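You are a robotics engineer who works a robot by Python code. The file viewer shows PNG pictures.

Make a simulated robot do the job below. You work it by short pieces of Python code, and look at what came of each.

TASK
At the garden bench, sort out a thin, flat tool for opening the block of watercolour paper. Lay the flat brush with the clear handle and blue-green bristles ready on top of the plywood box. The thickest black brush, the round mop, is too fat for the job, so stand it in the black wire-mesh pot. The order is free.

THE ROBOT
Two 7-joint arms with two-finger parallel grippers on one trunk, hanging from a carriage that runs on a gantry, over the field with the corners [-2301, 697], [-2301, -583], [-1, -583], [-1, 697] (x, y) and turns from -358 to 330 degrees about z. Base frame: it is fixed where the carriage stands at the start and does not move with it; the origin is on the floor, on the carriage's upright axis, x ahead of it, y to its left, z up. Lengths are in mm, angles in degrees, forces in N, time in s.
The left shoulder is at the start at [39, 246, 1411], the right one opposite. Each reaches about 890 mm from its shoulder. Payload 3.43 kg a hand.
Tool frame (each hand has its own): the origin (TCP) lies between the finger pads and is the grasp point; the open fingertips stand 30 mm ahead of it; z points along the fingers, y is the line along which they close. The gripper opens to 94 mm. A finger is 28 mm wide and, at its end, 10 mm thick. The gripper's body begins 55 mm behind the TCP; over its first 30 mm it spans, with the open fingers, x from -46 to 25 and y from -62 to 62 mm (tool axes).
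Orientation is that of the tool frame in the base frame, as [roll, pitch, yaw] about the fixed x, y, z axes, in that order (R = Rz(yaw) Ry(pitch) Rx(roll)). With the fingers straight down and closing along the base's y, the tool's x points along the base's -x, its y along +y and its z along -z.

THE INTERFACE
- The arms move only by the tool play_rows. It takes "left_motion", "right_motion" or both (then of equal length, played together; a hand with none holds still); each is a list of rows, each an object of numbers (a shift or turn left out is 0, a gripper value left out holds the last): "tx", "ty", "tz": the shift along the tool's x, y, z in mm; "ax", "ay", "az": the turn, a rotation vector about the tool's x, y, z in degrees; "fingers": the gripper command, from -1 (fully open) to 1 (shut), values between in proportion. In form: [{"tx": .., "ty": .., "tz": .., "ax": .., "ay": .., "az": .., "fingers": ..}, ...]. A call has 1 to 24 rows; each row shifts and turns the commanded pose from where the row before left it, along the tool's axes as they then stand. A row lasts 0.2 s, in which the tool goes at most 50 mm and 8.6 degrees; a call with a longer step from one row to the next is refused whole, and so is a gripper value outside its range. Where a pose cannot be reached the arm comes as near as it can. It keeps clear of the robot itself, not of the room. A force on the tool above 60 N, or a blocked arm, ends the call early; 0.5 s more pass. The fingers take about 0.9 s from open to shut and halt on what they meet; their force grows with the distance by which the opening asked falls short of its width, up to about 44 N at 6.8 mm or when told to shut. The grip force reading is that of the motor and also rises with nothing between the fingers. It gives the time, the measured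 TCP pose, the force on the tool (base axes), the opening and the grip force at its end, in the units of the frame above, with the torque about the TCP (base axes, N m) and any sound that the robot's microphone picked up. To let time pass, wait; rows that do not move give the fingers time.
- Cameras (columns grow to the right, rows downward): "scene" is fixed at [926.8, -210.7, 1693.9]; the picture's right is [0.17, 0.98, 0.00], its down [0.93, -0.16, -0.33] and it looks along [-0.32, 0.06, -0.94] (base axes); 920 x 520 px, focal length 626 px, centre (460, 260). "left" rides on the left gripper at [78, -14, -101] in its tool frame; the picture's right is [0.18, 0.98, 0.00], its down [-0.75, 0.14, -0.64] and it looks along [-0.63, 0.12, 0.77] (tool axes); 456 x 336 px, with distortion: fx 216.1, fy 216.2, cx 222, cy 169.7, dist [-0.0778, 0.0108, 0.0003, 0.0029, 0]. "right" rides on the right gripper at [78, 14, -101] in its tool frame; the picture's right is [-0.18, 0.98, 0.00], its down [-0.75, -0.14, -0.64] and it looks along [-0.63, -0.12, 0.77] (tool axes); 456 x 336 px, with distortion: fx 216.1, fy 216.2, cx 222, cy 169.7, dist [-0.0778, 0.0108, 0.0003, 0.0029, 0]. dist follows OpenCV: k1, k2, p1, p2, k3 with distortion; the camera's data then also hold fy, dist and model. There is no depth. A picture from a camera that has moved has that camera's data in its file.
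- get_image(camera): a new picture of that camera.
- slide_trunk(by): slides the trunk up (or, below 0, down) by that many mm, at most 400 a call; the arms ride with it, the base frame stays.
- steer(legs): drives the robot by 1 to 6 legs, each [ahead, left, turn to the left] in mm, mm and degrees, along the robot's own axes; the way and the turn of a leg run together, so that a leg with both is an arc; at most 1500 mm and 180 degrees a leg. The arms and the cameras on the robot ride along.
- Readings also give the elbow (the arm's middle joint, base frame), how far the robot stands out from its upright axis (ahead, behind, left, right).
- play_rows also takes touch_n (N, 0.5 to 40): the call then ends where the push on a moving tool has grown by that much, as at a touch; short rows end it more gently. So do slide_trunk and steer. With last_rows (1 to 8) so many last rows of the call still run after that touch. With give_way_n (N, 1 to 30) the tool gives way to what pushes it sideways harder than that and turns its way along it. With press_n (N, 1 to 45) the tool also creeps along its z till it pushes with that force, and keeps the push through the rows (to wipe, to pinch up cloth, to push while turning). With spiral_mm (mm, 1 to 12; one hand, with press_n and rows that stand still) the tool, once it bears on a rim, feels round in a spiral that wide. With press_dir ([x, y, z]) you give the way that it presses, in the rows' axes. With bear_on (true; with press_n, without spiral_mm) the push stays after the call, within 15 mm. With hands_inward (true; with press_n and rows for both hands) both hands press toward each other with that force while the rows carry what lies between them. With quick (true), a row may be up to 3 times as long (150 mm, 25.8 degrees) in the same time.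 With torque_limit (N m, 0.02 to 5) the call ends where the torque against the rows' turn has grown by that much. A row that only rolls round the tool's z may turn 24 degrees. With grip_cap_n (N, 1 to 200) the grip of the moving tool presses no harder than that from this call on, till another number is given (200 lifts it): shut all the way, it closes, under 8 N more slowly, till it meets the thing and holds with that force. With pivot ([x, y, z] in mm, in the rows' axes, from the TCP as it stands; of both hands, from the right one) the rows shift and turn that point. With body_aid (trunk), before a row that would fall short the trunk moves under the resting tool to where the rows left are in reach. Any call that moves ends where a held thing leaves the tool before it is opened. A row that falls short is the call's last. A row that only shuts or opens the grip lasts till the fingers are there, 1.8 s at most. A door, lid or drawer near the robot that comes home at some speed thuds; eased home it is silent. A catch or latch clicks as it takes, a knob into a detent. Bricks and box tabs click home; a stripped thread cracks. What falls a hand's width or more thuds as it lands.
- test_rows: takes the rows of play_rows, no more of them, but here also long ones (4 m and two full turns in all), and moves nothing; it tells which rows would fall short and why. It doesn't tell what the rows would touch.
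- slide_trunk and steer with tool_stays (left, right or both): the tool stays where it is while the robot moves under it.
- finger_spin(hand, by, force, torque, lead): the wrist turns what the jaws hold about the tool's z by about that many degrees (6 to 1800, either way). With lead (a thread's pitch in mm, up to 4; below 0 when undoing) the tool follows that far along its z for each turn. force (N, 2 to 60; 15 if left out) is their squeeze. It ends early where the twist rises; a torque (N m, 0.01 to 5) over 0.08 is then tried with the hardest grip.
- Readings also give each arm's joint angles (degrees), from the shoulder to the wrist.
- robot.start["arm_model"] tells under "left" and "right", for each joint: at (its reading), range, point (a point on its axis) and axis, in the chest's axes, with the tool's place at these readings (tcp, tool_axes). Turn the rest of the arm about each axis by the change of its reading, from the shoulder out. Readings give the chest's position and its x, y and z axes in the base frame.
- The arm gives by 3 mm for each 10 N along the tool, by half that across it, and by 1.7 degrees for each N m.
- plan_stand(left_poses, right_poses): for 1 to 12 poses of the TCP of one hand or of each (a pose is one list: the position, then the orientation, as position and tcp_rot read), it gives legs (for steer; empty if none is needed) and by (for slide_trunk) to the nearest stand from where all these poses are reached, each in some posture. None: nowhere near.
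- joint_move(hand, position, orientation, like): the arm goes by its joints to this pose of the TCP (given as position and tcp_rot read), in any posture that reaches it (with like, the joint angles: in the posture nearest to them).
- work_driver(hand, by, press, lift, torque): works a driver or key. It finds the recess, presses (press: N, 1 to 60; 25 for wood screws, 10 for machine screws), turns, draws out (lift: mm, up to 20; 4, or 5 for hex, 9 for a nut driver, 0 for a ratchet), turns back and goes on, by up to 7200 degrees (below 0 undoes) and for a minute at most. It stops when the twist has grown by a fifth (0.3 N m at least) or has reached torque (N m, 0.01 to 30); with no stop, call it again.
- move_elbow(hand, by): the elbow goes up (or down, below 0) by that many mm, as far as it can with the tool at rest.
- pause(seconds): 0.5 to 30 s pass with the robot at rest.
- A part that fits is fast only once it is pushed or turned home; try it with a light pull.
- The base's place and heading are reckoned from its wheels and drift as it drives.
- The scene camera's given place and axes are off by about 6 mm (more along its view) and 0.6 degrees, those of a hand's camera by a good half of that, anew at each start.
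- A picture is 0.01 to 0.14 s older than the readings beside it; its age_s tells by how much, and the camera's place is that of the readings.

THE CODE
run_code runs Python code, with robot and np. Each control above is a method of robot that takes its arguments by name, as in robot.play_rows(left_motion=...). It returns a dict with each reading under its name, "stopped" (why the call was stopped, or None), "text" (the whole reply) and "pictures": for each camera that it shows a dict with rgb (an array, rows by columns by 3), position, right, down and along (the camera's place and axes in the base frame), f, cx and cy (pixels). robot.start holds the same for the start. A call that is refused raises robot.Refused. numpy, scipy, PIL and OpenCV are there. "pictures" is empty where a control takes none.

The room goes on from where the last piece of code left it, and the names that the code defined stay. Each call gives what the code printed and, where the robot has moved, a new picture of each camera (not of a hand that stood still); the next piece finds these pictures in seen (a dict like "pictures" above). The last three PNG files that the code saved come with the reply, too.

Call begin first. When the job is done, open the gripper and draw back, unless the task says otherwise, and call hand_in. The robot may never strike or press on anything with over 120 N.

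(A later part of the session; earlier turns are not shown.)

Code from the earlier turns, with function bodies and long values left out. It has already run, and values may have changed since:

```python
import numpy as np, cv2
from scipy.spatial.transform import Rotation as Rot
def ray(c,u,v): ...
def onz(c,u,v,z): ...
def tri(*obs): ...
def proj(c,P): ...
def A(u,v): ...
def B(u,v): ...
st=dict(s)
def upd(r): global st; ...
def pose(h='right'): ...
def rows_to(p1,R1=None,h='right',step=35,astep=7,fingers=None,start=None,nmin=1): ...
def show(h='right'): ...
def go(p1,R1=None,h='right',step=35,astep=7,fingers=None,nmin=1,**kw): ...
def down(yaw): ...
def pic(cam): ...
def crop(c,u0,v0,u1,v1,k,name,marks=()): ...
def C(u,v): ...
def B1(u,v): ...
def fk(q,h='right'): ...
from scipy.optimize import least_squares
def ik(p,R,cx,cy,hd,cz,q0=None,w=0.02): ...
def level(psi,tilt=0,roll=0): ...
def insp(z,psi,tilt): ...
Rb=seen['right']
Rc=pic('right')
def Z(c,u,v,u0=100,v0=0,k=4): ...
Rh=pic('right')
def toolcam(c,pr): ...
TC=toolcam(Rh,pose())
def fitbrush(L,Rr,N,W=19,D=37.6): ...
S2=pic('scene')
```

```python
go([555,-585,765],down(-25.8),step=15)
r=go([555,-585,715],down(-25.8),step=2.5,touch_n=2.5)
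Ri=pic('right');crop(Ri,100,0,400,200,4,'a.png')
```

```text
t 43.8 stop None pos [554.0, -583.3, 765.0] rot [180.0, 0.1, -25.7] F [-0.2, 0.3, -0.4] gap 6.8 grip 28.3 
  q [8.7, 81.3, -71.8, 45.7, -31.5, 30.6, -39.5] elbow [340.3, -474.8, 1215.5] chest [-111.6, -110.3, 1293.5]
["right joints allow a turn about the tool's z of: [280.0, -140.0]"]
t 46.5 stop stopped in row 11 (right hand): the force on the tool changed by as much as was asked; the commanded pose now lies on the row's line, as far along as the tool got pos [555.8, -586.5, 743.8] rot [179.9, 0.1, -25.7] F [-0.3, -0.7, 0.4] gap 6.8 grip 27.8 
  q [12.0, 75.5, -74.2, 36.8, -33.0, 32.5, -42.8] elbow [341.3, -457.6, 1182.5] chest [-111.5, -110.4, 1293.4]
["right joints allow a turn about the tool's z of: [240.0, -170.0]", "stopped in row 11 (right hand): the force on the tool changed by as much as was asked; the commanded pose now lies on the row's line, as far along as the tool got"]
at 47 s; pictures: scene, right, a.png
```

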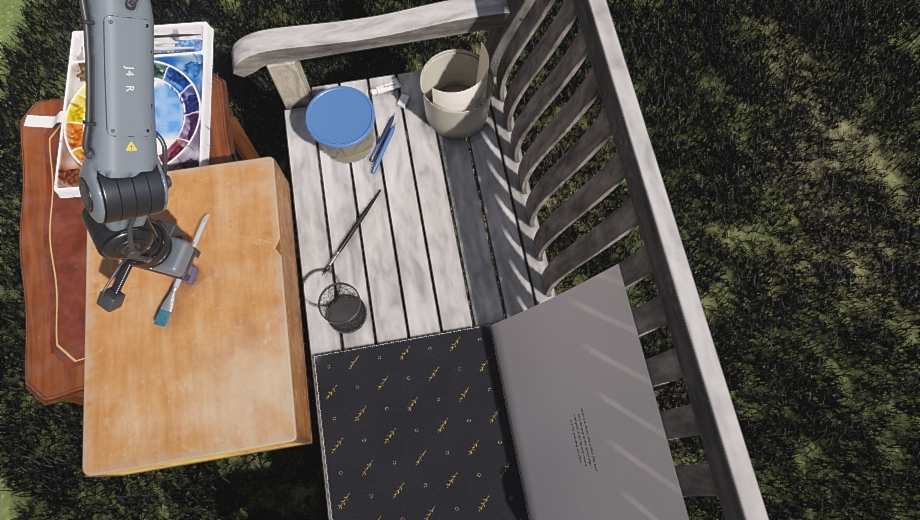

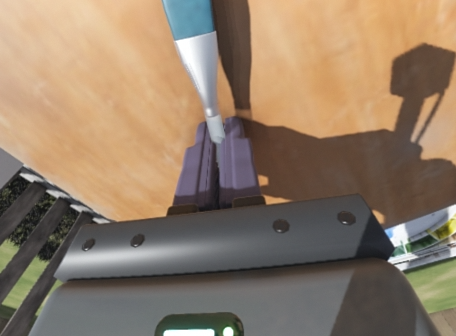

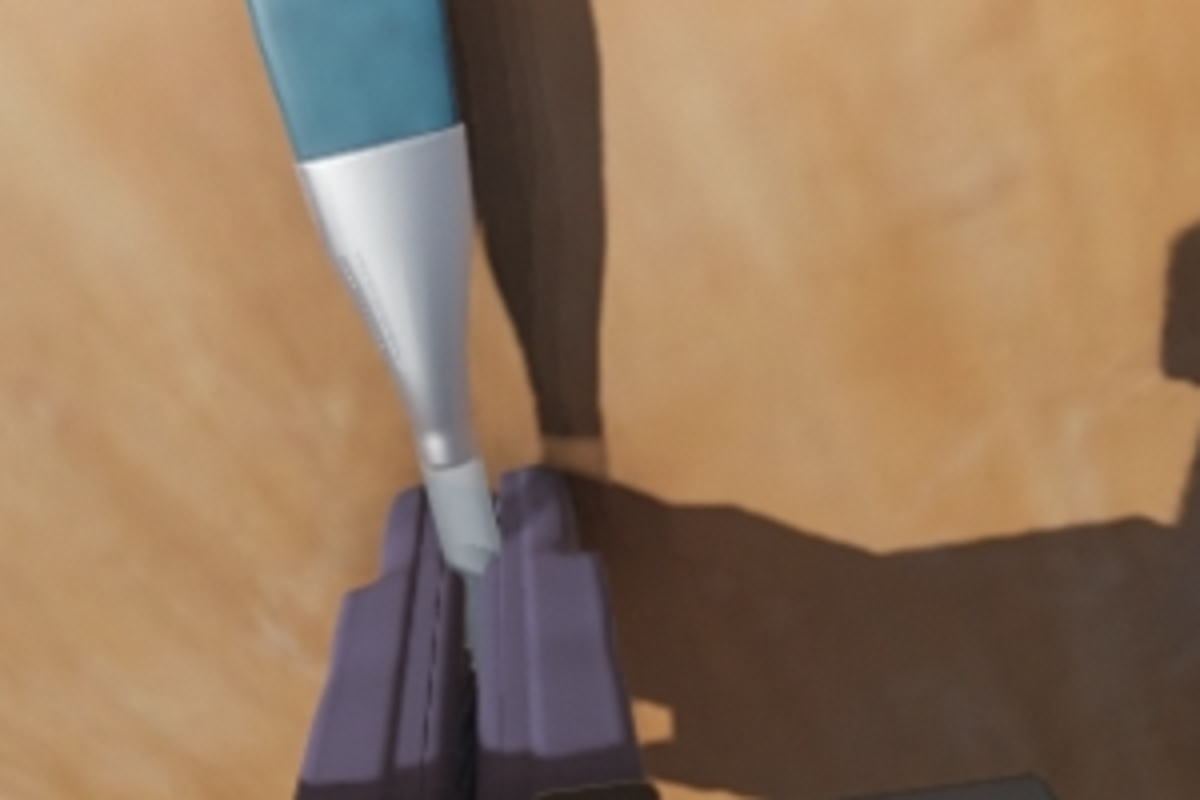

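```python
upd(robot.play_rows(right_motion=[{'tz':-0.5},{'fingers':0.77},{},{},{}]));show()
Rj=pic('right');crop(Rj,100,0,400,200,3,'a.png')
upd(robot.play_rows(right_motion=[{'fingers':0.6},{'fingers':0.4},{},{}]));show()
upd(robot.play_rows(right_motion=[{'tz':-5},{'tz':-10},{'tz':-20},{'tz':-25},{'tz':-20}]));show()
```

```text
t 48.0 stop None pos [556.2, -585.5, 743.5] rot [179.9, 0.1, -25.7] F [1.2, -0.7, -0.6] gap 10.5 grip 0.1 
  q [12.0, 75.5, -74.2, 37.0, -33.1, 32.3, -42.8] elbow [343.7, -459.4, 1183.1] chest [-111.5, -110.3, 1293.4]
t 49.6 stop None pos [556.1, -585.5, 743.5] rot [179.9, 0.1, -25.7] F [0.7, 0.2, -0.3] gap 27.8 grip 0.0 
  q [12.0, 75.5, -74.2, 37.0, -33.1, 32.3, -42.8] elbow [343.7, -459.4, 1183.1] chest [-111.5, -110.3, 1293.4]
t 51.1 stop None pos [556.5, -584.5, 824.5] rot [179.9, 0.0, -25.7] F [-0.1, 0.9, -0.5] gap 27.8 grip 0.1 
  q [5.8, 92.3, -70.8, 58.5, -29.5, 30.4, -34.3] elbow [341.4, -486.9, 1280.9] chest [-111.5, -110.2, 1293.4]
at 51 s; pictures: scene, right, a.png
```

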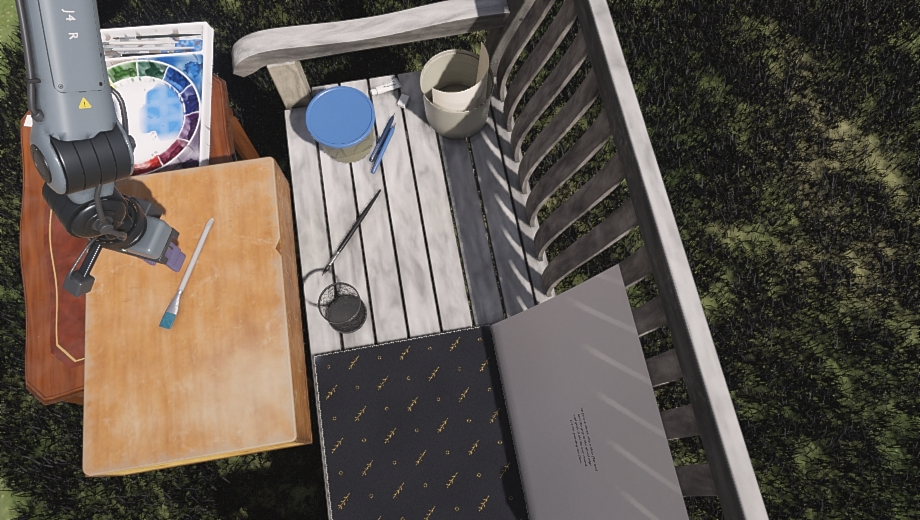

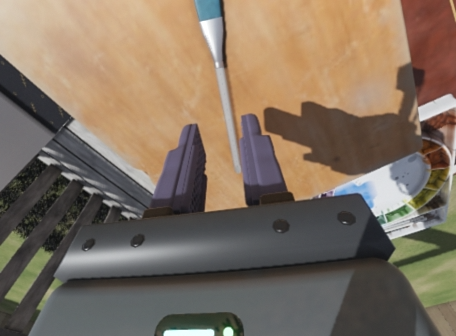

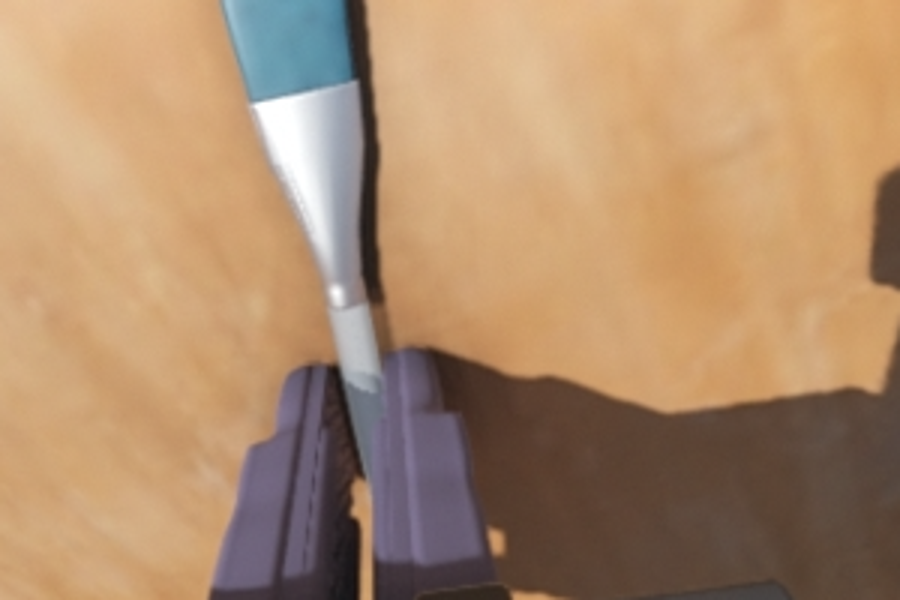

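```python
go([480,-270,825],down(-30),step=40,fingers=-1)
go([540,-270,720],down(-10),step=35)
r=upd(robot.slide_trunk(by=-85));show()
Rk=pic('right')
```

```text
t 53.3 stop None pos [480.0, -270.9, 828.1] rot [-180.0, -0.2, -29.8] F [-0.3, -0.4, -0.5] gap 93.9 grip 0.1 
  q [18.1, 86.1, -52.6, 100.8, -56.6, -9.9, -4.9] elbow [353.3, -470.7, 1254.9] chest [-111.5, -110.3, 1293.4]
["right joints allow a turn about the tool's z of: [170.0, -160.0]"]
t 54.5 stop None pos [539.9, -270.8, 717.4] rot [-179.8, 0.6, -10.1] F [1.0, 0.0, 0.1] gap 93.9 grip 0.1 
  q [24.1, 66.2, -56.9, 67.2, -54.2, -8.3, -44.2] elbow [360.3, -410.9, 1155.5] chest [-111.5, -110.2, 1293.5]
["right joints allow a turn about the tool's z of: [360.0, -140.0]"]
t 56.0 stop None pos [540.1, -270.0, 632.8] rot [-179.8, 0.5, -10.2] F [-0.6, 0.6, -0.6] gap 93.9 grip 0.0 
  q [25.1, 66.7, -58.8, 67.8, -53.6, -7.9, -43.2] elbow [362.1, -410.8, 1072.3] chest [-110.2, -111.0, 1206.8]
at 56 s; pictures: scene, right, left
```

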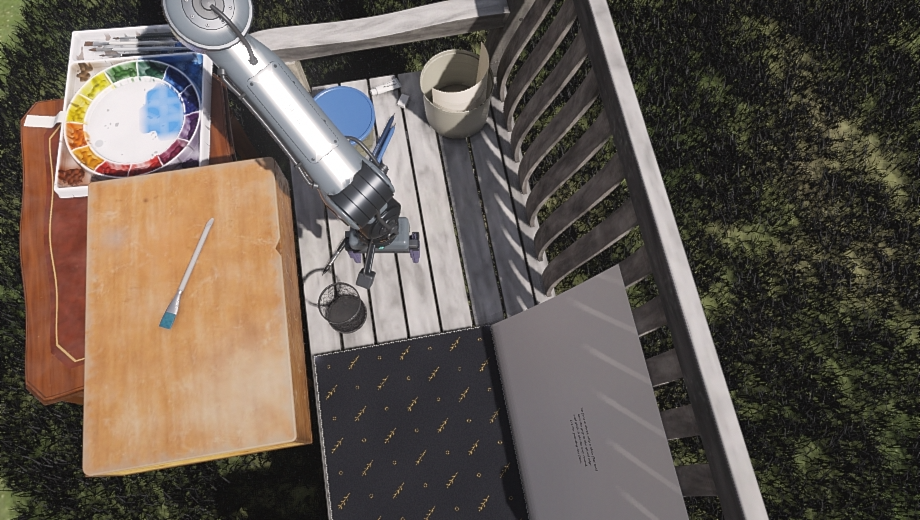

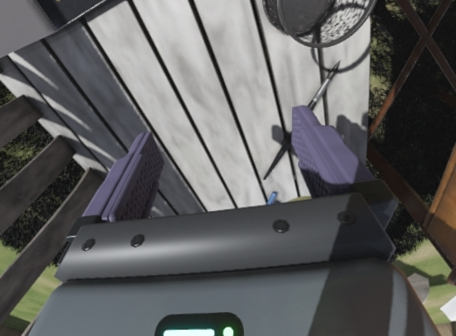

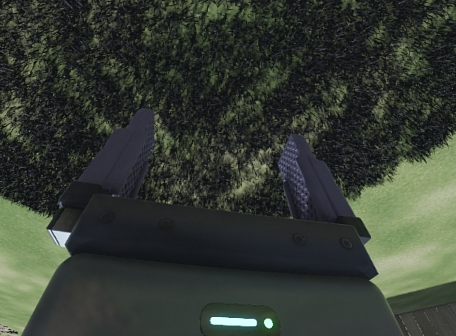

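```python
go([540,-300,620],level(-20,65),fingers=0.3)
Rl=pic('right')
go([470,-260,585],level(-30,60))
Rm=pic('right')
crop(Rl,100,0,400,200,4,'a.png');crop(Rm,100,0,400,200,4,'b.png');crop(Rk,156,0,456,200,4,'c.png')
```

```text
t 57.3 stop None pos [539.6, -301.0, 619.0] rot [179.9, -25.3, -20.1] F [-0.4, 0.2, 0.1] gap 81.4 grip 0.2 
  q [13.4, 70.9, -61.6, 83.1, -28.3, -35.9, -30.6] elbow [345.8, -443.5, 1078.1] chest [-110.5, -111.0, 1206.8]
["right joints allow a turn about the tool's z of: [360.0, -150.0]"]
t 58.7 stop None pos [470.5, -260.3, 583.8] rot [-180.0, -29.8, -29.8] F [0.2, -0.2, 0.6] gap 60.5 grip 0.1 
  q [11.0, 61.4, -61.3, 85.7, -29.5, -53.7, -19.0] elbow [327.4, -421.6, 1027.9] chest [-110.2, -111.3, 1206.8]
["right joints allow a turn about the tool's z of: [340.0, -200.0]"]
at 59 s; pictures: scene, right, a.png, b.png, c.png
```

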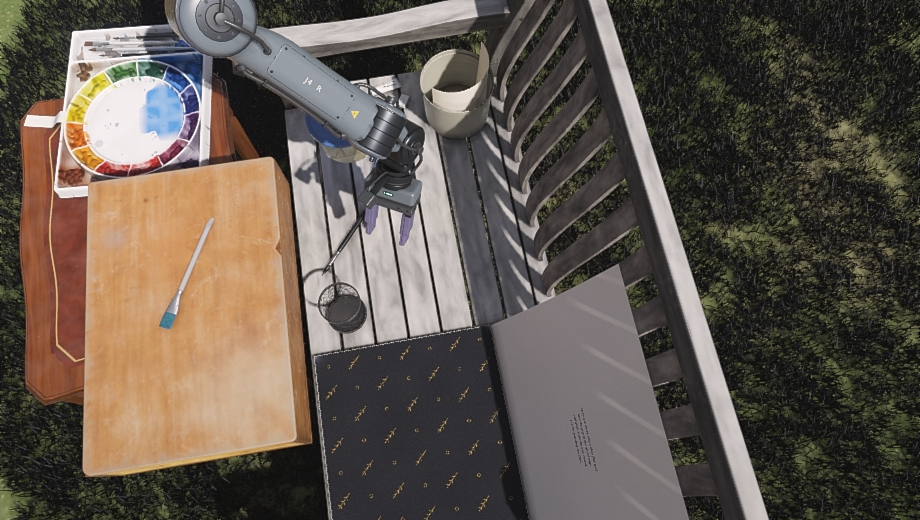

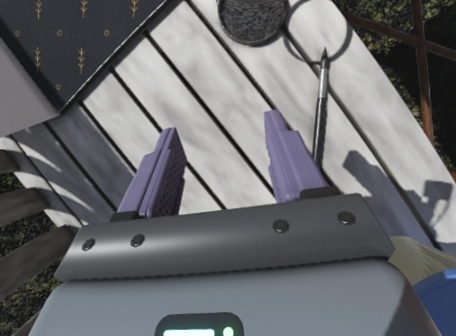

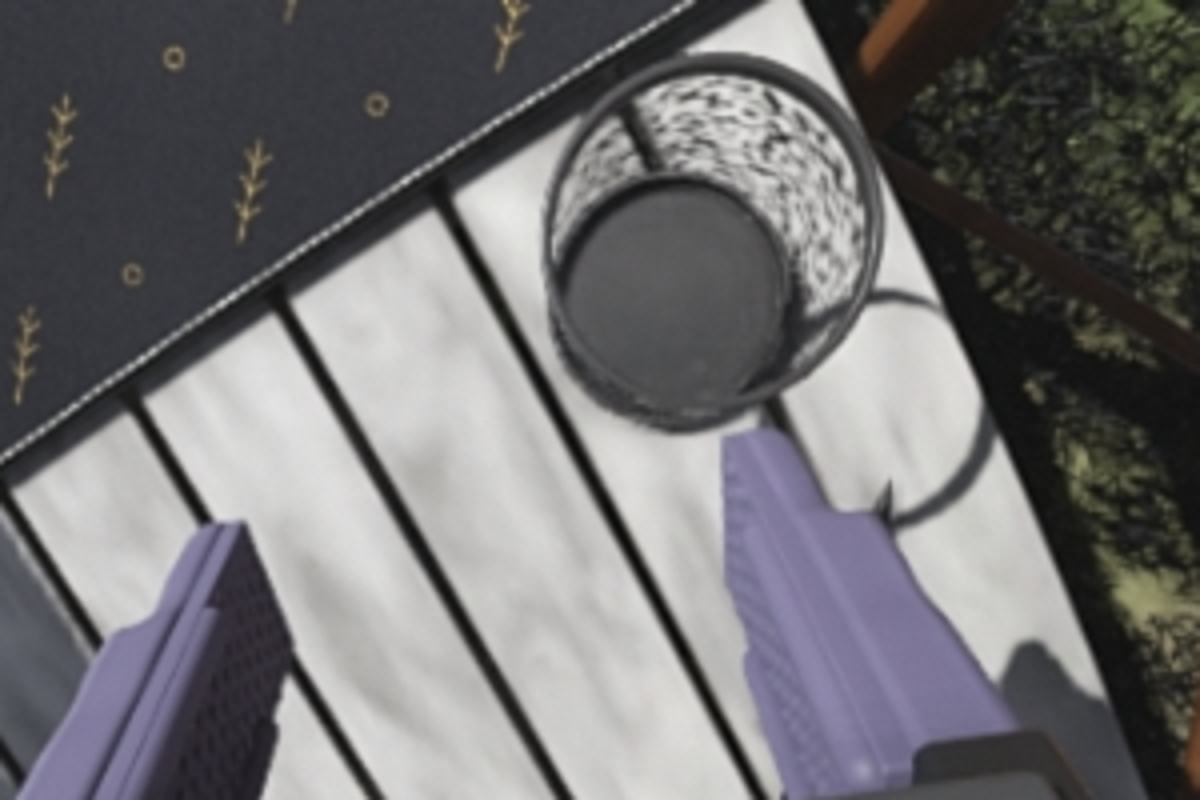

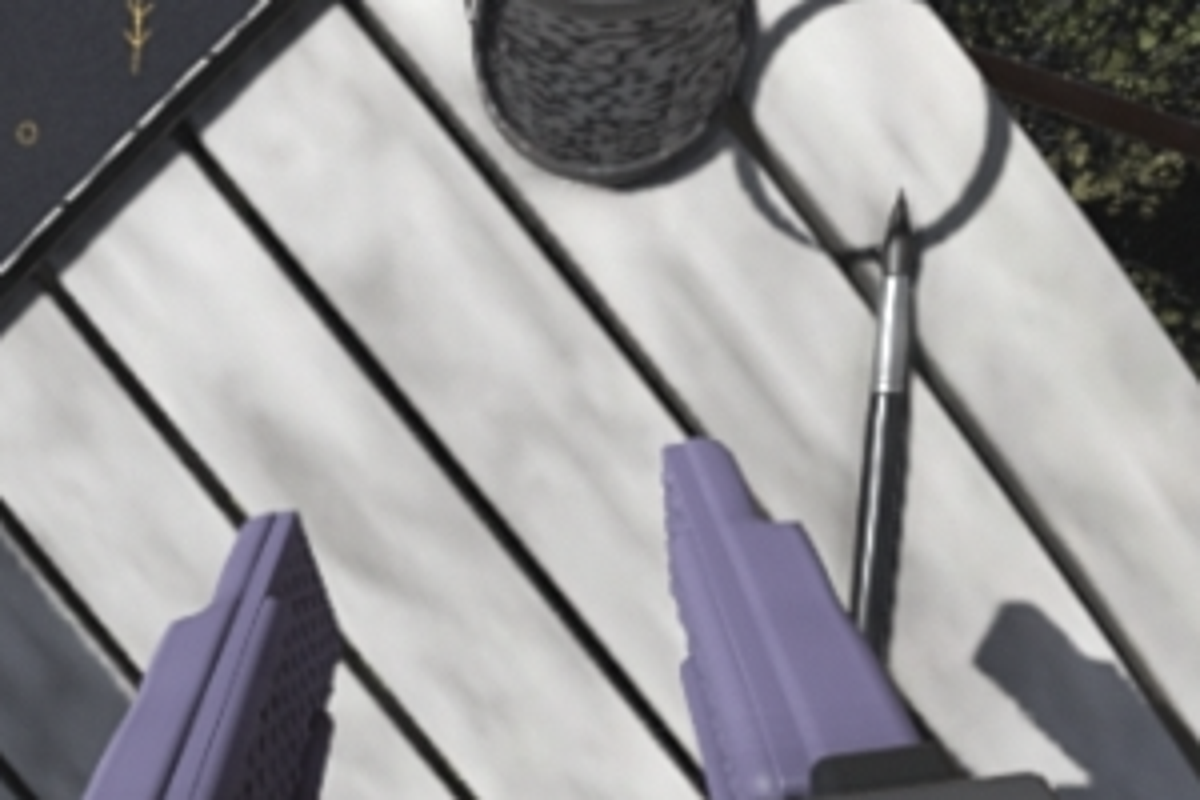

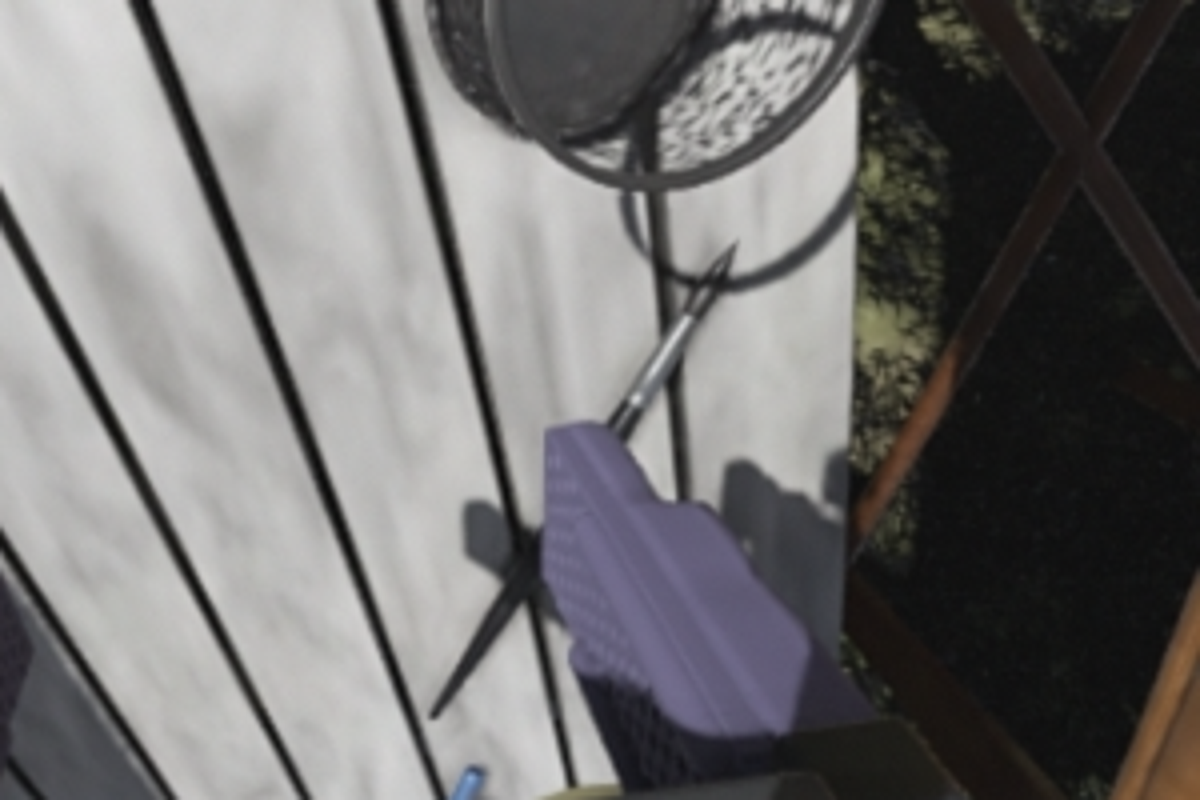

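```python
mt=tri(Z(Rl,890,482),Z(Rm,902,188),Z(Rk,737,240,156));print('mop tip',mt,onz(*Z(Rm,902,188),426))
mb=tri(Z(Rb,751,268),Z(Rc,939,397),Z(Rk,433,718,156));print('mop butt',mb,onz(*Z(Rk,433,718,156),424))
print('ferr',tri(Z(Rm,890,392),Z(Rk,634,404,156)),tri(Z(Rm,897,276),Z(Rk,690,316,156)))
rim=[Z(Rl,*q) for q in[(549,240),(580,138),(640,80),(720,62),(810,93),(866,160),(876,220),(850,315),(790,378),(700,412),(620,392),(570,335)]]+[Z(Rk,*q,156) for q in[(492,10),(510,90),(570,157),(650,184),(740,168),(815,102),(868,20)]]+[Z(Rm,620,0)]
def f(x): return [np.linalg.norm(onz(*o,x[2])[:2]-x[:2])-x[3] for o in rim[:-1]]
o=least_squares(f,[580,-377,515,40]);print('rim',o.x.round(1),np.abs(o.fun).max())
base=[Z(Rl,*q) for q in[(565,290),(600,215),(675,180),(750,207),(787,280),(765,360)]]
def f(x): return [np.linalg.norm(onz(*o,423)[:2]-x[:2])-x[2] for o in base]
o2=least_squares(f,[580,-377,40]);print('base',o2.x.round(1),np.abs(o2.fun).max())
base=[Z(Rm,*q) for q in[(474,40),(495,120),(550,172),(610,182),(680,155),(735,95)]]
def f(x): return [np.linalg.norm(onz(*o,422)[:2]-x[:2])-x[2] for o in base]
o2=least_squares(f,[580,-377,40]);print('base outer',o2.x.round(1),np.abs(o2.fun).max())
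for z in (500,510,520):
    def f(x): return [np.linalg.norm(onz(*o,z)[:2]-x[:2])-x[2] for o in rim[:12]]
    print(z,least_squares(f,[580,-377,40]).x.round(1))
print('book edge',onz(*Z(Rl,300,255),440),onz(*Z(Rl,690,5),440))
```

```text
mop tip (array([ 494.5, -421.5,  423.5]), [1.4, 0.3, 1.2]) [ 494.6476733  -420.26859786  426.        ]
mop butt (array([ 320.3, -273.2,  426.8]), [0.3, 0.1, 0.2]) [ 317.71335495 -272.76676092  424.        ]
ferr (array([ 447.7, -382.4,  424. ]), [0.3, 0.3]) (array([ 474.7, -404.7,  424.3]), [0.0, 0.0])
rim [ 586.3 -379.   516.1   39.4] 2.080618616082724
base [ 585.6 -382.7   37.9] 0.17453397740536047
base outer [ 586.2 -380.3   41.7] 0.7706439487741363
500 [ 587.8 -382.4   42.3]
510 [ 586.7 -379.9   40.6]
520 [ 585.5 -377.5   38.8]
book edge [ 659.15980998 -279.36587655  440.        ] [ 659.51370986 -423.69036116  440.        ]
at 59 s; pictures: none, as the robot has not moved
```

```python
MB=np.array([320.,-273.2,425]);MT=np.array([494.5,-421.5,425]);um=(MT-MB)/np.linalg.norm(MT-MB)
hm=np.degrees(np.arctan2(um[1],um[0]));print(hm)
def armclear():
    c=np.array(st['chest position']);Rc_=np.array(st['chest axes']).T
    pts=fk(st['right_joint angles'])[2]@Rc_.T+c
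    lo=np.array([362,-750,606]);hi=np.array([840,-431,714])
    out=[]
    for a,b in[(3,4),(4,5),(5,6)]:
        P=pts[a]+np.linspace(0,1,30)[:,None]*(pts[b]-pts[a])
        out.append(np.linalg.norm(P-np.clip(P,lo,hi),axis=1).min())
    print('axis distance to box (forearm, link5, link6)',np.round(out),'j5',pts[4].round())
go([400,-260,570],down(hm),fingers=0.3);armclear()
p=MB+um*40
go([p[0],p[1],530],down(hm),step=20);armclear()
Rn=pic('right');crop(Rn,100,0,400,200,4,'a.png',marks=[MB+um*t for t in(0,40,80,120,168)])
```

```text
-40.35977074160388
t 61.5 stop None pos [398.3, -259.2, 572.0] rot [-179.7, -0.2, -40.3] F [0.3, -0.3, 0.2] gap 32.4 grip 0.1 
  q [3.7, 65.4, -52.8, 86.6, -40.1, -22.0, -5.4] elbow [323.0, -445.7, 1045.2] chest [-110.6, -111.2, 1206.8]
["right joints allow a turn about the tool's z of: [350.0, -180.0]"]
axis distance to box (forearm, link5, link6) [192. 177. 171.] j5 [ 418. -281.  833.]
t 62.8 stop None pos [351.5, -298.1, 529.8] rot [180.0, 0.3, -40.3] F [0.0, -0.7, 0.5] gap 32.4 grip 0.1 
  q [-3.0, 63.4, -56.0, 84.0, -29.4, -21.1, -9.3] elbow [306.4, -457.0, 1030.0] chest [-110.5, -111.0, 1206.8]
["right joints allow a turn about the tool's z of: [320.0, -180.0]"]
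axis distance to box (forearm, link5, link6) [135. 128. 133.] j5 [ 371. -320.  790.]
at 63 s; pictures: scene, right, a.png
```

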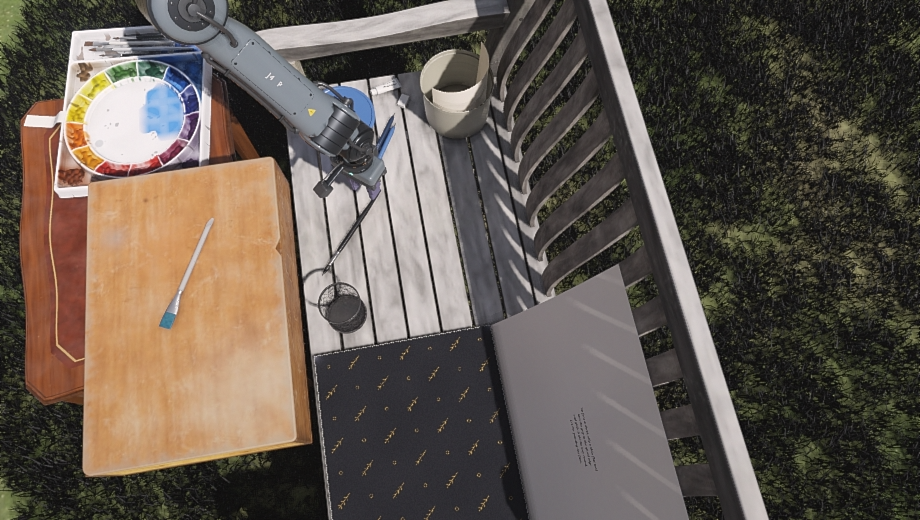

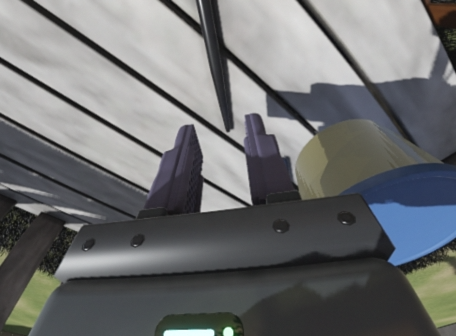

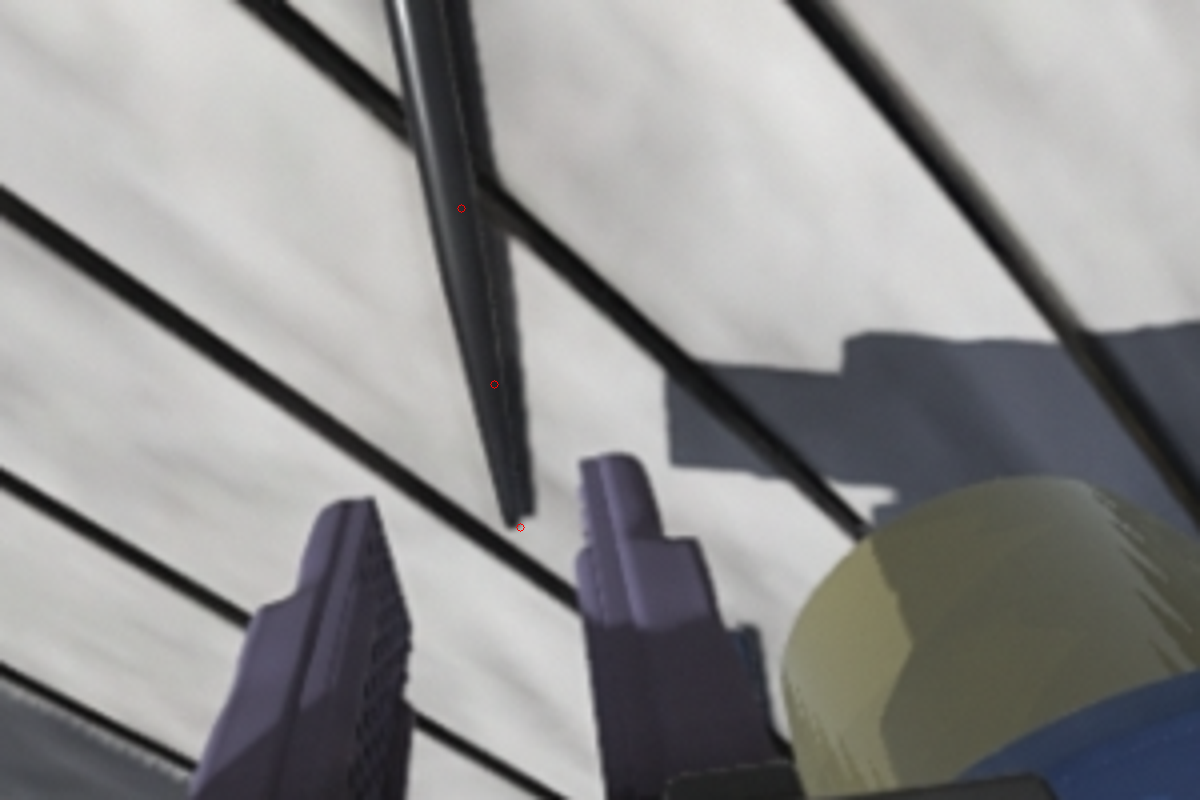

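```python
off=1.5*np.array([0.648,0.762,0])
p=MB+um*52+off;go([p[0],p[1],475],down(hm),step=15);armclear()
p=MB+um*78+off;go([p[0],p[1],464],down(hm),step=6,touch_n=4);armclear()
r=go([p[0],p[1],444],down(hm),step=2,touch_n=2.5);armclear()
Ro=pic('right');crop(Ro,100,0,400,200,4,'a.png',marks=[MB+um*t for t in(0,40,80,120,168)])
```

```text
t 63.9 stop None pos [360.7, -307.0, 473.8] rot [179.7, -0.3, -40.3] F [0.1, -0.3, 0.3] gap 32.4 grip 0.0 
  q [0.1, 54.5, -57.9, 68.1, -27.1, -16.6, -16.5] elbow [289.0, -425.3, 991.2] chest [-110.6, -110.8, 1206.8]
["right joints allow a turn about the tool's z of: [360.0, -200.0]"]
axis distance to box (forearm, link5, link6) [109. 110. 126.] j5 [ 373. -323.  738.]
t 65.5 stop None pos [378.4, -321.2, 464.1] rot [-179.9, 0.1, -40.4] F [0.1, 0.0, -0.2] gap 32.4 grip 0.1 
  q [1.2, 53.3, -58.1, 61.9, -26.8, -12.2, -19.1] elbow [285.8, -424.2, 986.3] chest [-110.5, -111.0, 1206.8]
["right joints allow a turn about the tool's z of: [360.0, -200.0]"]
axis distance to box (forearm, link5, link6) [ 94.  95. 108.] j5 [ 387. -337.  730.]
t 68.2 stop stopped in row 11 (right hand): the force on the tool changed by as much as was asked; the commanded pose now lies on the row's line, as far along as the tool got pos [381.0, -322.6, 450.2] rot [-179.9, 0.0, -40.4] F [0.8, 0.6, 0.9] gap 32.4 grip 0.0 
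  q [2.5, 50.3, -58.7, 56.3, -26.2, -10.3, -21.1] elbow [283.9, -408.3, 974.0] chest [-110.5, -111.0, 1206.7]
["right joints allow a turn about the tool's z of: [360.0, -200.0]", "stopped in row 11 (right hand): the force on the tool changed by as much as was asked; the commanded pose now lies on the row's line, as far along as the tool got"]
axis distance to box (forearm, link5, link6) [ 91.  95. 107.] j5 [ 387. -337.  716.]
at 68 s; pictures: scene, right, a.png
```

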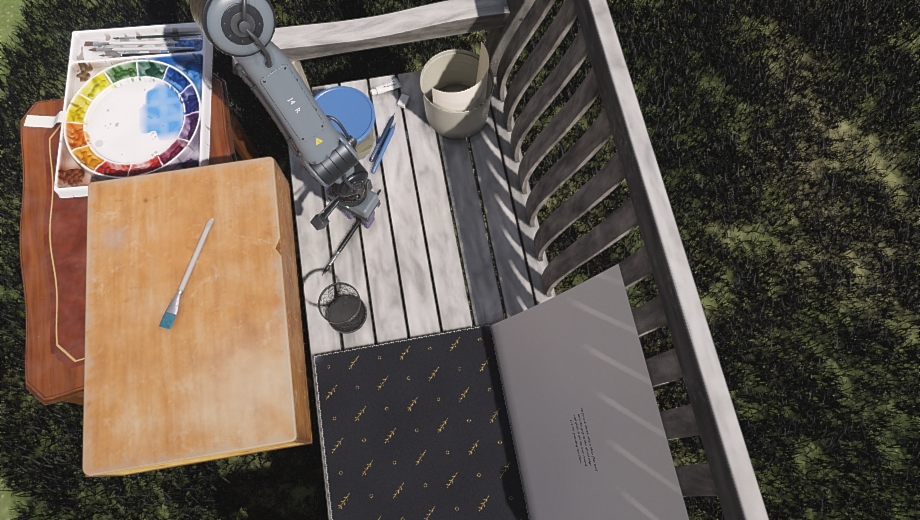

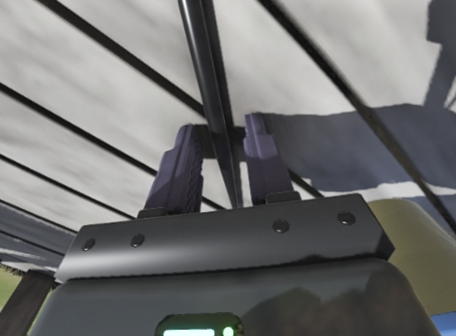

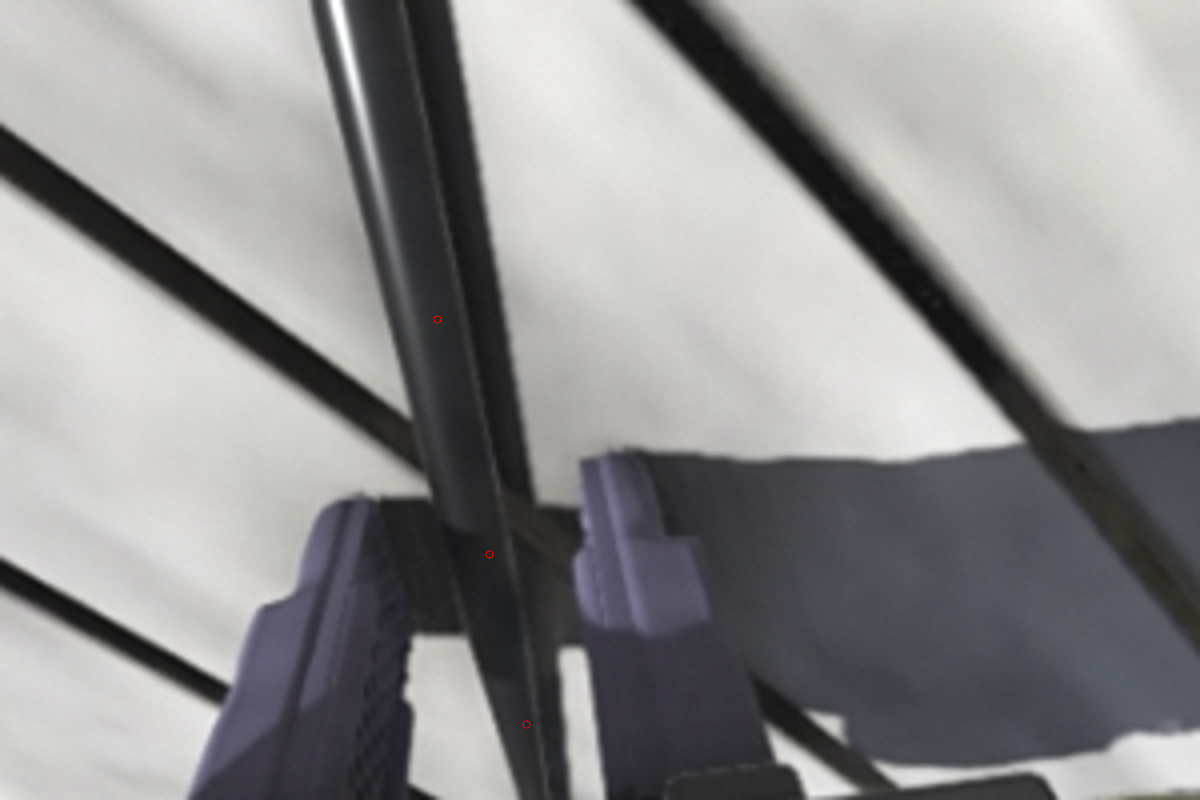

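```python
upd(robot.play_rows(right_motion=[{'tz':-1.0}]))
upd(robot.play_rows(right_motion=[{'fingers':1}],grip_cap_n=15));show()
upd(robot.play_rows(right_motion=[{},{}]));show()
pg=pose()
go([378,-312,466],down(hm),step=5)
Rp=pic('right');crop(Rp,100,0,400,200,3,'a.png')
go([385,-200,468],down(hm),step=15)
Rq=pic('right');crop(Rq,100,0,400,200,3,'b.png')
```

```text
t 70.9 stop None pos [380.1, -323.1, 450.9] rot [-179.9, 0.0, -40.4] F [0.5, -0.1, -0.4] gap 9.9 grip 12.9 
  q [2.5, 50.5, -58.7, 56.7, -26.3, -10.4, -21.0] elbow [282.6, -411.9, 974.3] chest [-110.6, -111.0, 1206.8]
t 71.4 stop None pos [380.1, -323.0, 450.8] rot [-179.9, 0.0, -40.4] F [0.1, -0.3, 0.1] gap 9.9 grip 13.0 
  q [2.5, 50.5, -58.7, 56.7, -26.3, -10.4, -21.0] elbow [282.6, -411.9, 974.3] chest [-110.6, -111.0, 1206.8]
t 72.6 stop None pos [379.7, -312.5, 464.4] rot [-179.9, 0.0, -40.4] F [-0.5, 0.5, 0.4] gap 9.9 grip 12.8 
  q [1.9, 52.8, -57.9, 62.2, -27.5, -13.2, -18.9] elbow [286.3, -417.4, 982.6] chest [-110.6, -111.0, 1206.7]
["right joints allow a turn about the tool's z of: [360.0, -200.0]"]
t 74.7 stop None pos [383.3, -198.3, 468.1] rot [-179.8, 0.0, -40.4] F [0.9, 0.5, 0.7] gap 9.9 grip 12.9 
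  q [11.1, 44.6, -57.3, 60.8, -35.1, -22.1, -16.7] elbow [293.5, -364.3, 953.1] chest [-110.5, -110.9, 1206.8]
["right joints allow a turn about the tool's z of: [350.0, -210.0]"]
at 75 s; pictures: scene, right, a.png, b.png
```

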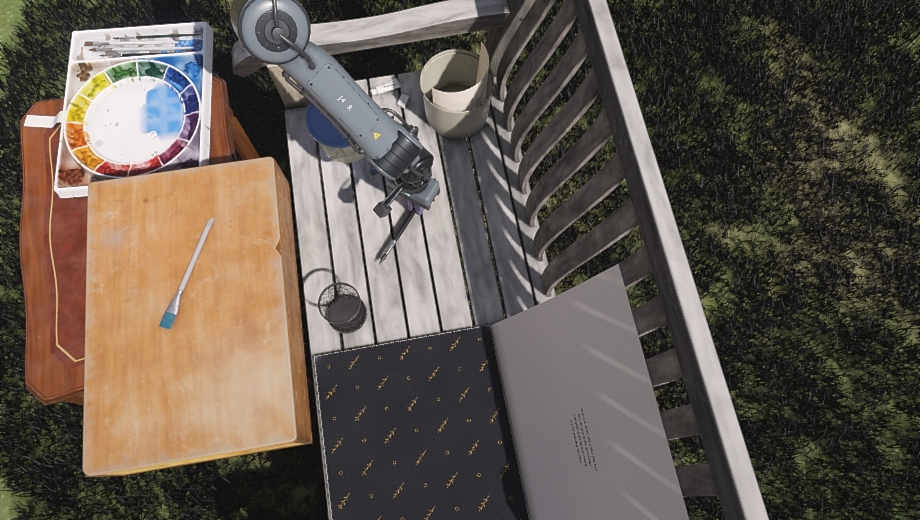

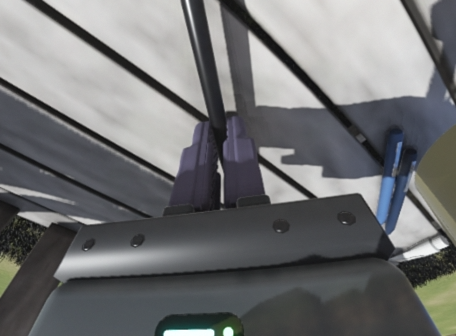

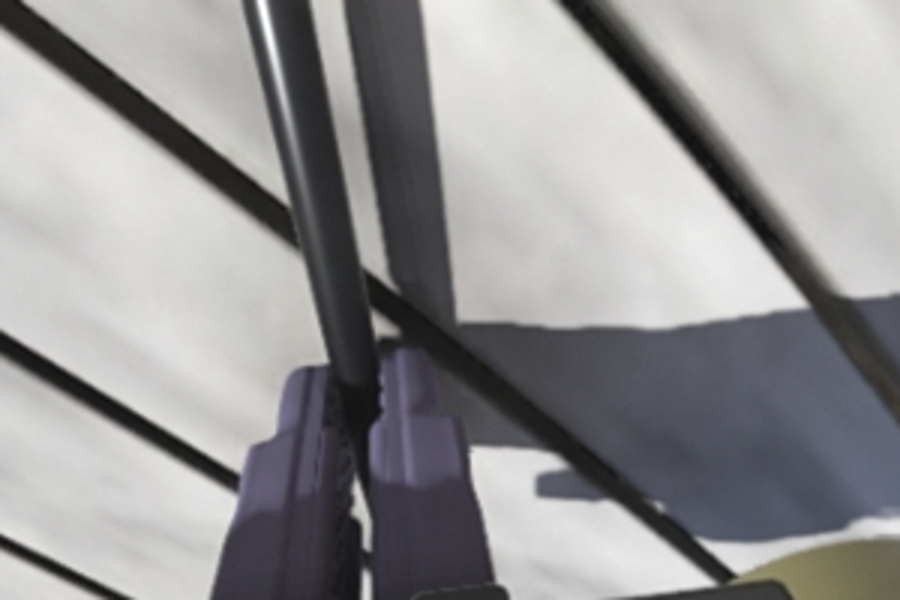

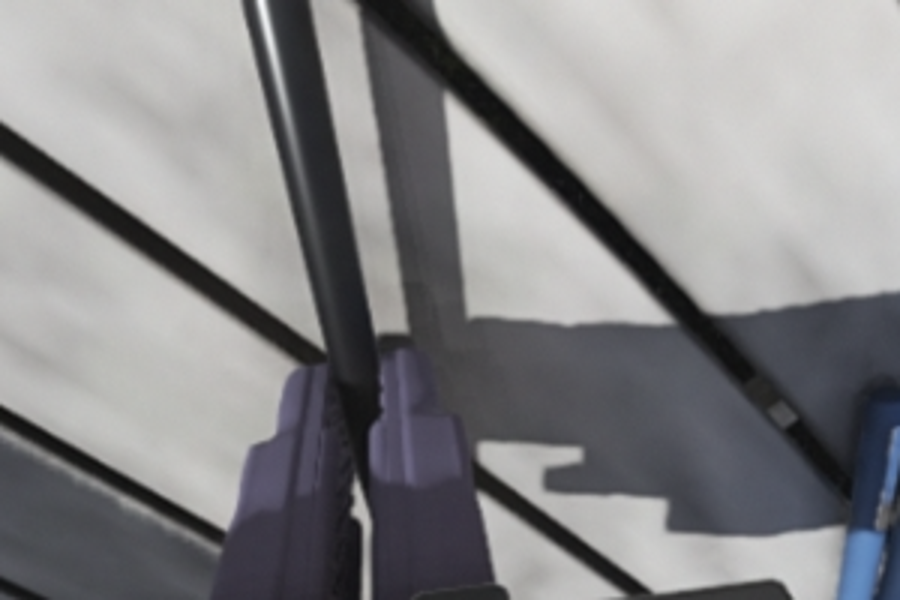

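```python
r=go([385,-200,444],down(hm),step=2,touch_n=2)
upd(robot.play_rows(right_motion=[{'tz':-0.7},{'fingers':0.68},{},{},{}]));show()
upd(robot.play_rows(right_motion=[{'fingers':0.45},{},{}]));show()
upd(robot.play_rows(right_motion=[{'tz':-8},{'tz':-12},{'tz':-15,'tx':15},{'tz':-15,'tx':25},{'tz':-10,'tx':25}]));show()
POT=np.array([586.,-380,423])
def hd(a): return np.array([np.cos(np.radians(a)),np.sin(np.radians(a)),0])
def ori(psi,lean,lh):
    b=np.cos(np.radians(lean))*np.array([0,0,1.])+np.sin(np.radians(lean))*hd(lh)
    z=hd(psi).copy();z[2]=-(z@b)/b[2];z/=np.linalg.norm(z)
    return Rot.from_matrix(np.stack([b,np.cross(z,b),z],1))
def boxpts(x,y,z,n=7):
    return np.array([[a,b,c] for a in np.linspace(*x,n) for b in np.linspace(*y,n) for c in np.linspace(*z,n)])
PARTS={'fing':boxpts((-14,14),(-30,30),(-55,30)),'body':boxpts((-46,25),(-62,62),(-135,-55)),'cam':boxpts((60,120),(-10,45),(-140,-80))}
def clear(p,R):
    out={}
    for k,P in PARTS.items():
        W=R.apply(P)+p
        db=np.linalg.norm(W-np.clip(W,[362,-750,606],[840,-431,714]),axis=1).min()
        dp=np.hypot(np.maximum(np.linalg.norm(W[:,:2]-POT[:2],axis=1)-42,0),np.maximum(W[:,2]-516,0)).min()
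        out[k]=(round(db),round(dp),round(W[:,2].min()-420))
    return out
for psi,lh in[(-35,5),(-45,0),(-40,-10)]:
  for lean,bz,bo in[(15,535,0),(15,440,-22),(30,424,-26)]:
    R=ori(psi,lean,lh);butt=POT+bo*hd(lh);butt[2]=bz
    p=butt-R.apply([-140,0,24]);tip=butt+R.apply([229,0,0])
    print(psi,lh,lean,bz,p.round(),'tip',tip.round(),clear(p,R))
    for cz in(1100,1150):
        q,e,pts=ik(p,R,-110.5,-111,45,cz,q0=np.array([10,60,-70,80,-20,-80,-20.]));print('      ',cz,q.round(),round(e,1),pts[3].round(),pts[4].round())
```

```text
t 77.5 stop stopped in row 11 (right hand): the force on the tool changed by as much as was asked; the commanded pose now lies on the row's line, as far along as the tool got pos [384.8, -201.0, 450.9] rot [179.7, -0.2, -40.4] F [0.1, -0.4, 0.6] gap 9.9 grip 12.3 
  q [12.5, 41.3, -58.2, 54.2, -34.1, -20.3, -19.2] elbow [286.3, -346.7, 948.1] chest [-110.5, -111.0, 1206.7]
["right joints allow a turn about the tool's z of: [360.0, -210.0]", "stopped in row 11 (right hand): the force on the tool changed by as much as was asked; the commanded pose now lies on the row's line, as far along as the tool got"]
t 78.9 stop None pos [385.2, -200.7, 451.1] rot [179.5, 0.2, -40.3] F [0.5, 0.7, 0.8] gap 15.4 grip 0.1 
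  q [12.8, 41.2, -58.1, 53.7, -34.7, -19.7, -19.3] elbow [290.7, -345.3, 943.8] chest [-110.5, -111.0, 1206.8]
t 80.1 stop None pos [385.2, -200.7, 451.1] rot [179.5, 0.2, -40.3] F [-0.3, -0.1, 0.8] gap 26.1 grip 0.0 
  q [12.8, 41.2, -58.1, 53.7, -34.7, -19.7, -19.3] elbow [290.7, -345.3, 943.8] chest [-110.5, -111.0, 1206.8]
t 81.6 stop None pos [433.9, -244.9, 509.7] rot [179.7, 0.3, -40.4] F [-0.3, 0.6, 0.3] gap 26.1 grip 0.1 
  q [11.3, 52.6, -54.5, 63.6, -40.5, -17.5, -16.6] elbow [315.7, -391.4, 986.6] chest [-110.4, -111.0, 1206.7]
-35 5 15 535 [ 603. -363.  675.] tip [ 645. -375.  756.] {'fing': (26, 136, 231), 'body': (46, 125, 212), 'cam': (88, 234, 327)}
       1100 [ 38.  75. -89.  91. -34. -91. -15.] 0.0 [ 369. -431. 1008.] [ 460. -272.  789.]
       1150 [ 41.  68. -98.  81. -31. -88. -12.] 0.0 [ 375. -400. 1028.] [ 459. -267.  790.]
-35 5 15 440 [ 581. -365.  580.] tip [ 623. -377.  661.] {'fing': (28, 40, 136), 'body': (46, 46, 117), 'cam': (75, 143, 232)}
       1100 [ 36.  62. -99.  75. -26. -88. -12.] 0.0 [ 368. -383.  946.] [ 437. -268.  695.]
       1150 [ 21.  53. -92.  60.  31. -81. -62.] 0.1 [ 327. -377.  935.] [ 392. -307.  667.]
-35 5 30 424 [ 612. -364.  555.] tip [ 674. -372.  622.] {'fing': (50, 13, 102), 'body': (44, 27, 99), 'cam': (74, 123, 216)}
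       1100 [  9.  61. -63.  71.  21. -71. -78.] 0.0 [ 321. -426.  915.] [ 426. -311.  676.]
       1150 [ 10.  51. -63.  56.  25. -64. -81.] 0.0 [ 304. -392.  921.] [ 419. -305.  675.]
-45 0 15 535 [ 606. -363.  675.] tip [ 645. -380.  756.] {'fing': (25, 135, 230), 'body': (61, 124, 209), 'cam': (100, 233, 326)}
       1100 [ 16.  71. -61.  88. -12. -97. -42.] 0.0 [ 349. -442.  975.] [ 460. -275.  773.]
       1150 [ 23.  64. -70.  76. -29. -93. -24.] 0.0 [ 354. -407.  994.] [ 474. -257.  784.]
-45 0 15 440 [ 584. -363.  580.] tip [ 623. -380.  661.] {'fing': (28, 39, 135), 'body': (61, 45, 114), 'cam': (91, 142, 231)}
       1100 [ 25.  58. -76.  68. -35. -92. -14.] 0.0 [ 350. -381.  916.] [ 460. -246.  691.]
       1150 [ 28.  49. -85.  54. -29. -85. -14.] 0.0 [ 342. -340.  935.] [ 454. -240.  693.]
-45 0 30 424 [ 614. -364.  554.] tip [ 674. -380.  622.] {'fing': (48, 13, 101), 'body': (56, 26, 95), 'cam': (85, 122, 213)}
       1100 [ 26.  59. -75.  64. -28. -76. -33.] 0.0 [ 354. -381.  922.] [ 486. -259.  702.]
       1150 [ 17.  49. -66.  51.   6. -72. -64.] 0.0 [ 319. -364.  920.] [ 452. -274.  685.]
-40 -10 15 535 [ 604. -371.  676.] tip [ 644. -390.  756.] {'fing': (17, 136, 232), 'body': (45, 127, 216), 'cam': (84, 236, 330)}
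       1100 [ 19.  75. -66.  91. -23. -92. -27.] 0.0 [ 353. -449.  996.] [ 459. -285.  790.]
       1150 [ 29.  68. -81.  80. -30. -88. -16.] 0.0 [ 362. -415. 1017.] [ 466. -271.  794.]
-40 -10 15 440 [ 582. -367.  581.] tip [ 623. -386.  661.] {'fing': (26, 41, 137), 'body': (49, 46, 121), 'cam': (73, 144, 235)}
       1100 [ 30.  62. -86.  73. -32. -88.  -9.] 0.0 [ 359. -390.  937.] [ 450. -260.  700.]
       1150 [ 17.  52. -82.  59.  30. -82. -63.] 0.1 [ 319. -380.  929.] [ 399. -297.  669.]
-40 -10 30 424 [ 613. -374.  556.] tip [ 673. -395.  622.] {'fing': (44, 13, 104), 'body': (36, 27, 107), 'cam': (56, 126, 221)}
       1100 [ 11.  63. -60.  72.  -1. -72. -55.] 0.0 [ 330. -427.  927.] [ 454. -305.  702.]
       1150 [  8.  51. -56.  57.  17. -65. -73.] 0.0 [ 304. -397.  923.] [ 434. -303.  688.]
at 82 s; pictures: scene, right
```

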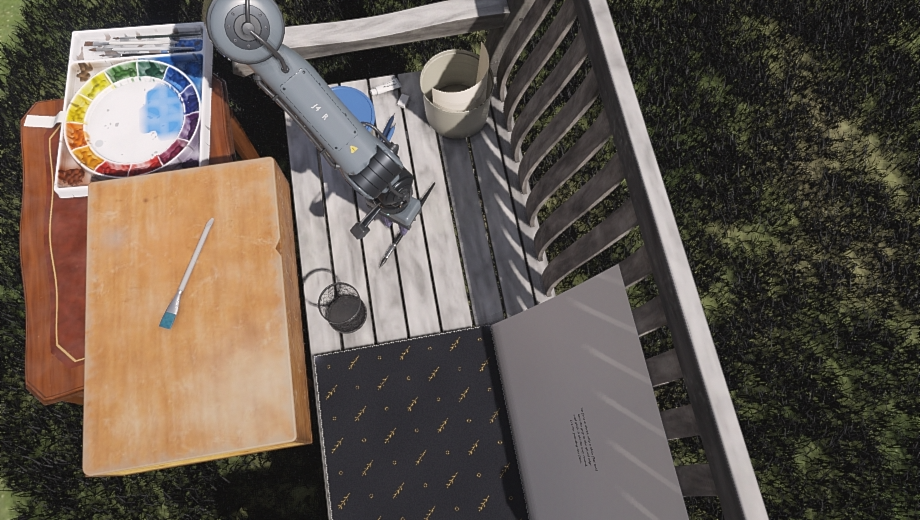

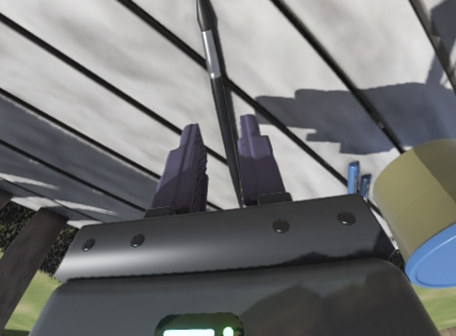

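```python
r=upd(robot.slide_trunk(by=-75,tool_stays='right'));show()
Rr=pic('right');crop(Rr,100,0,400,200,4,'a.png')
```

```text
t 83.4 stop None pos [433.5, -244.8, 509.7] rot [179.6, 0.2, -40.4] F [0.6, 0.2, 1.3] gap 26.1 grip 0.1 
  q [8.8, 63.8, -51.0, 82.1, -46.8, -20.4, -6.4] elbow [332.3, -427.8, 968.7] chest [-112.1, -110.3, 1132.4]
at 83 s; pictures: scene, left, a.png
```

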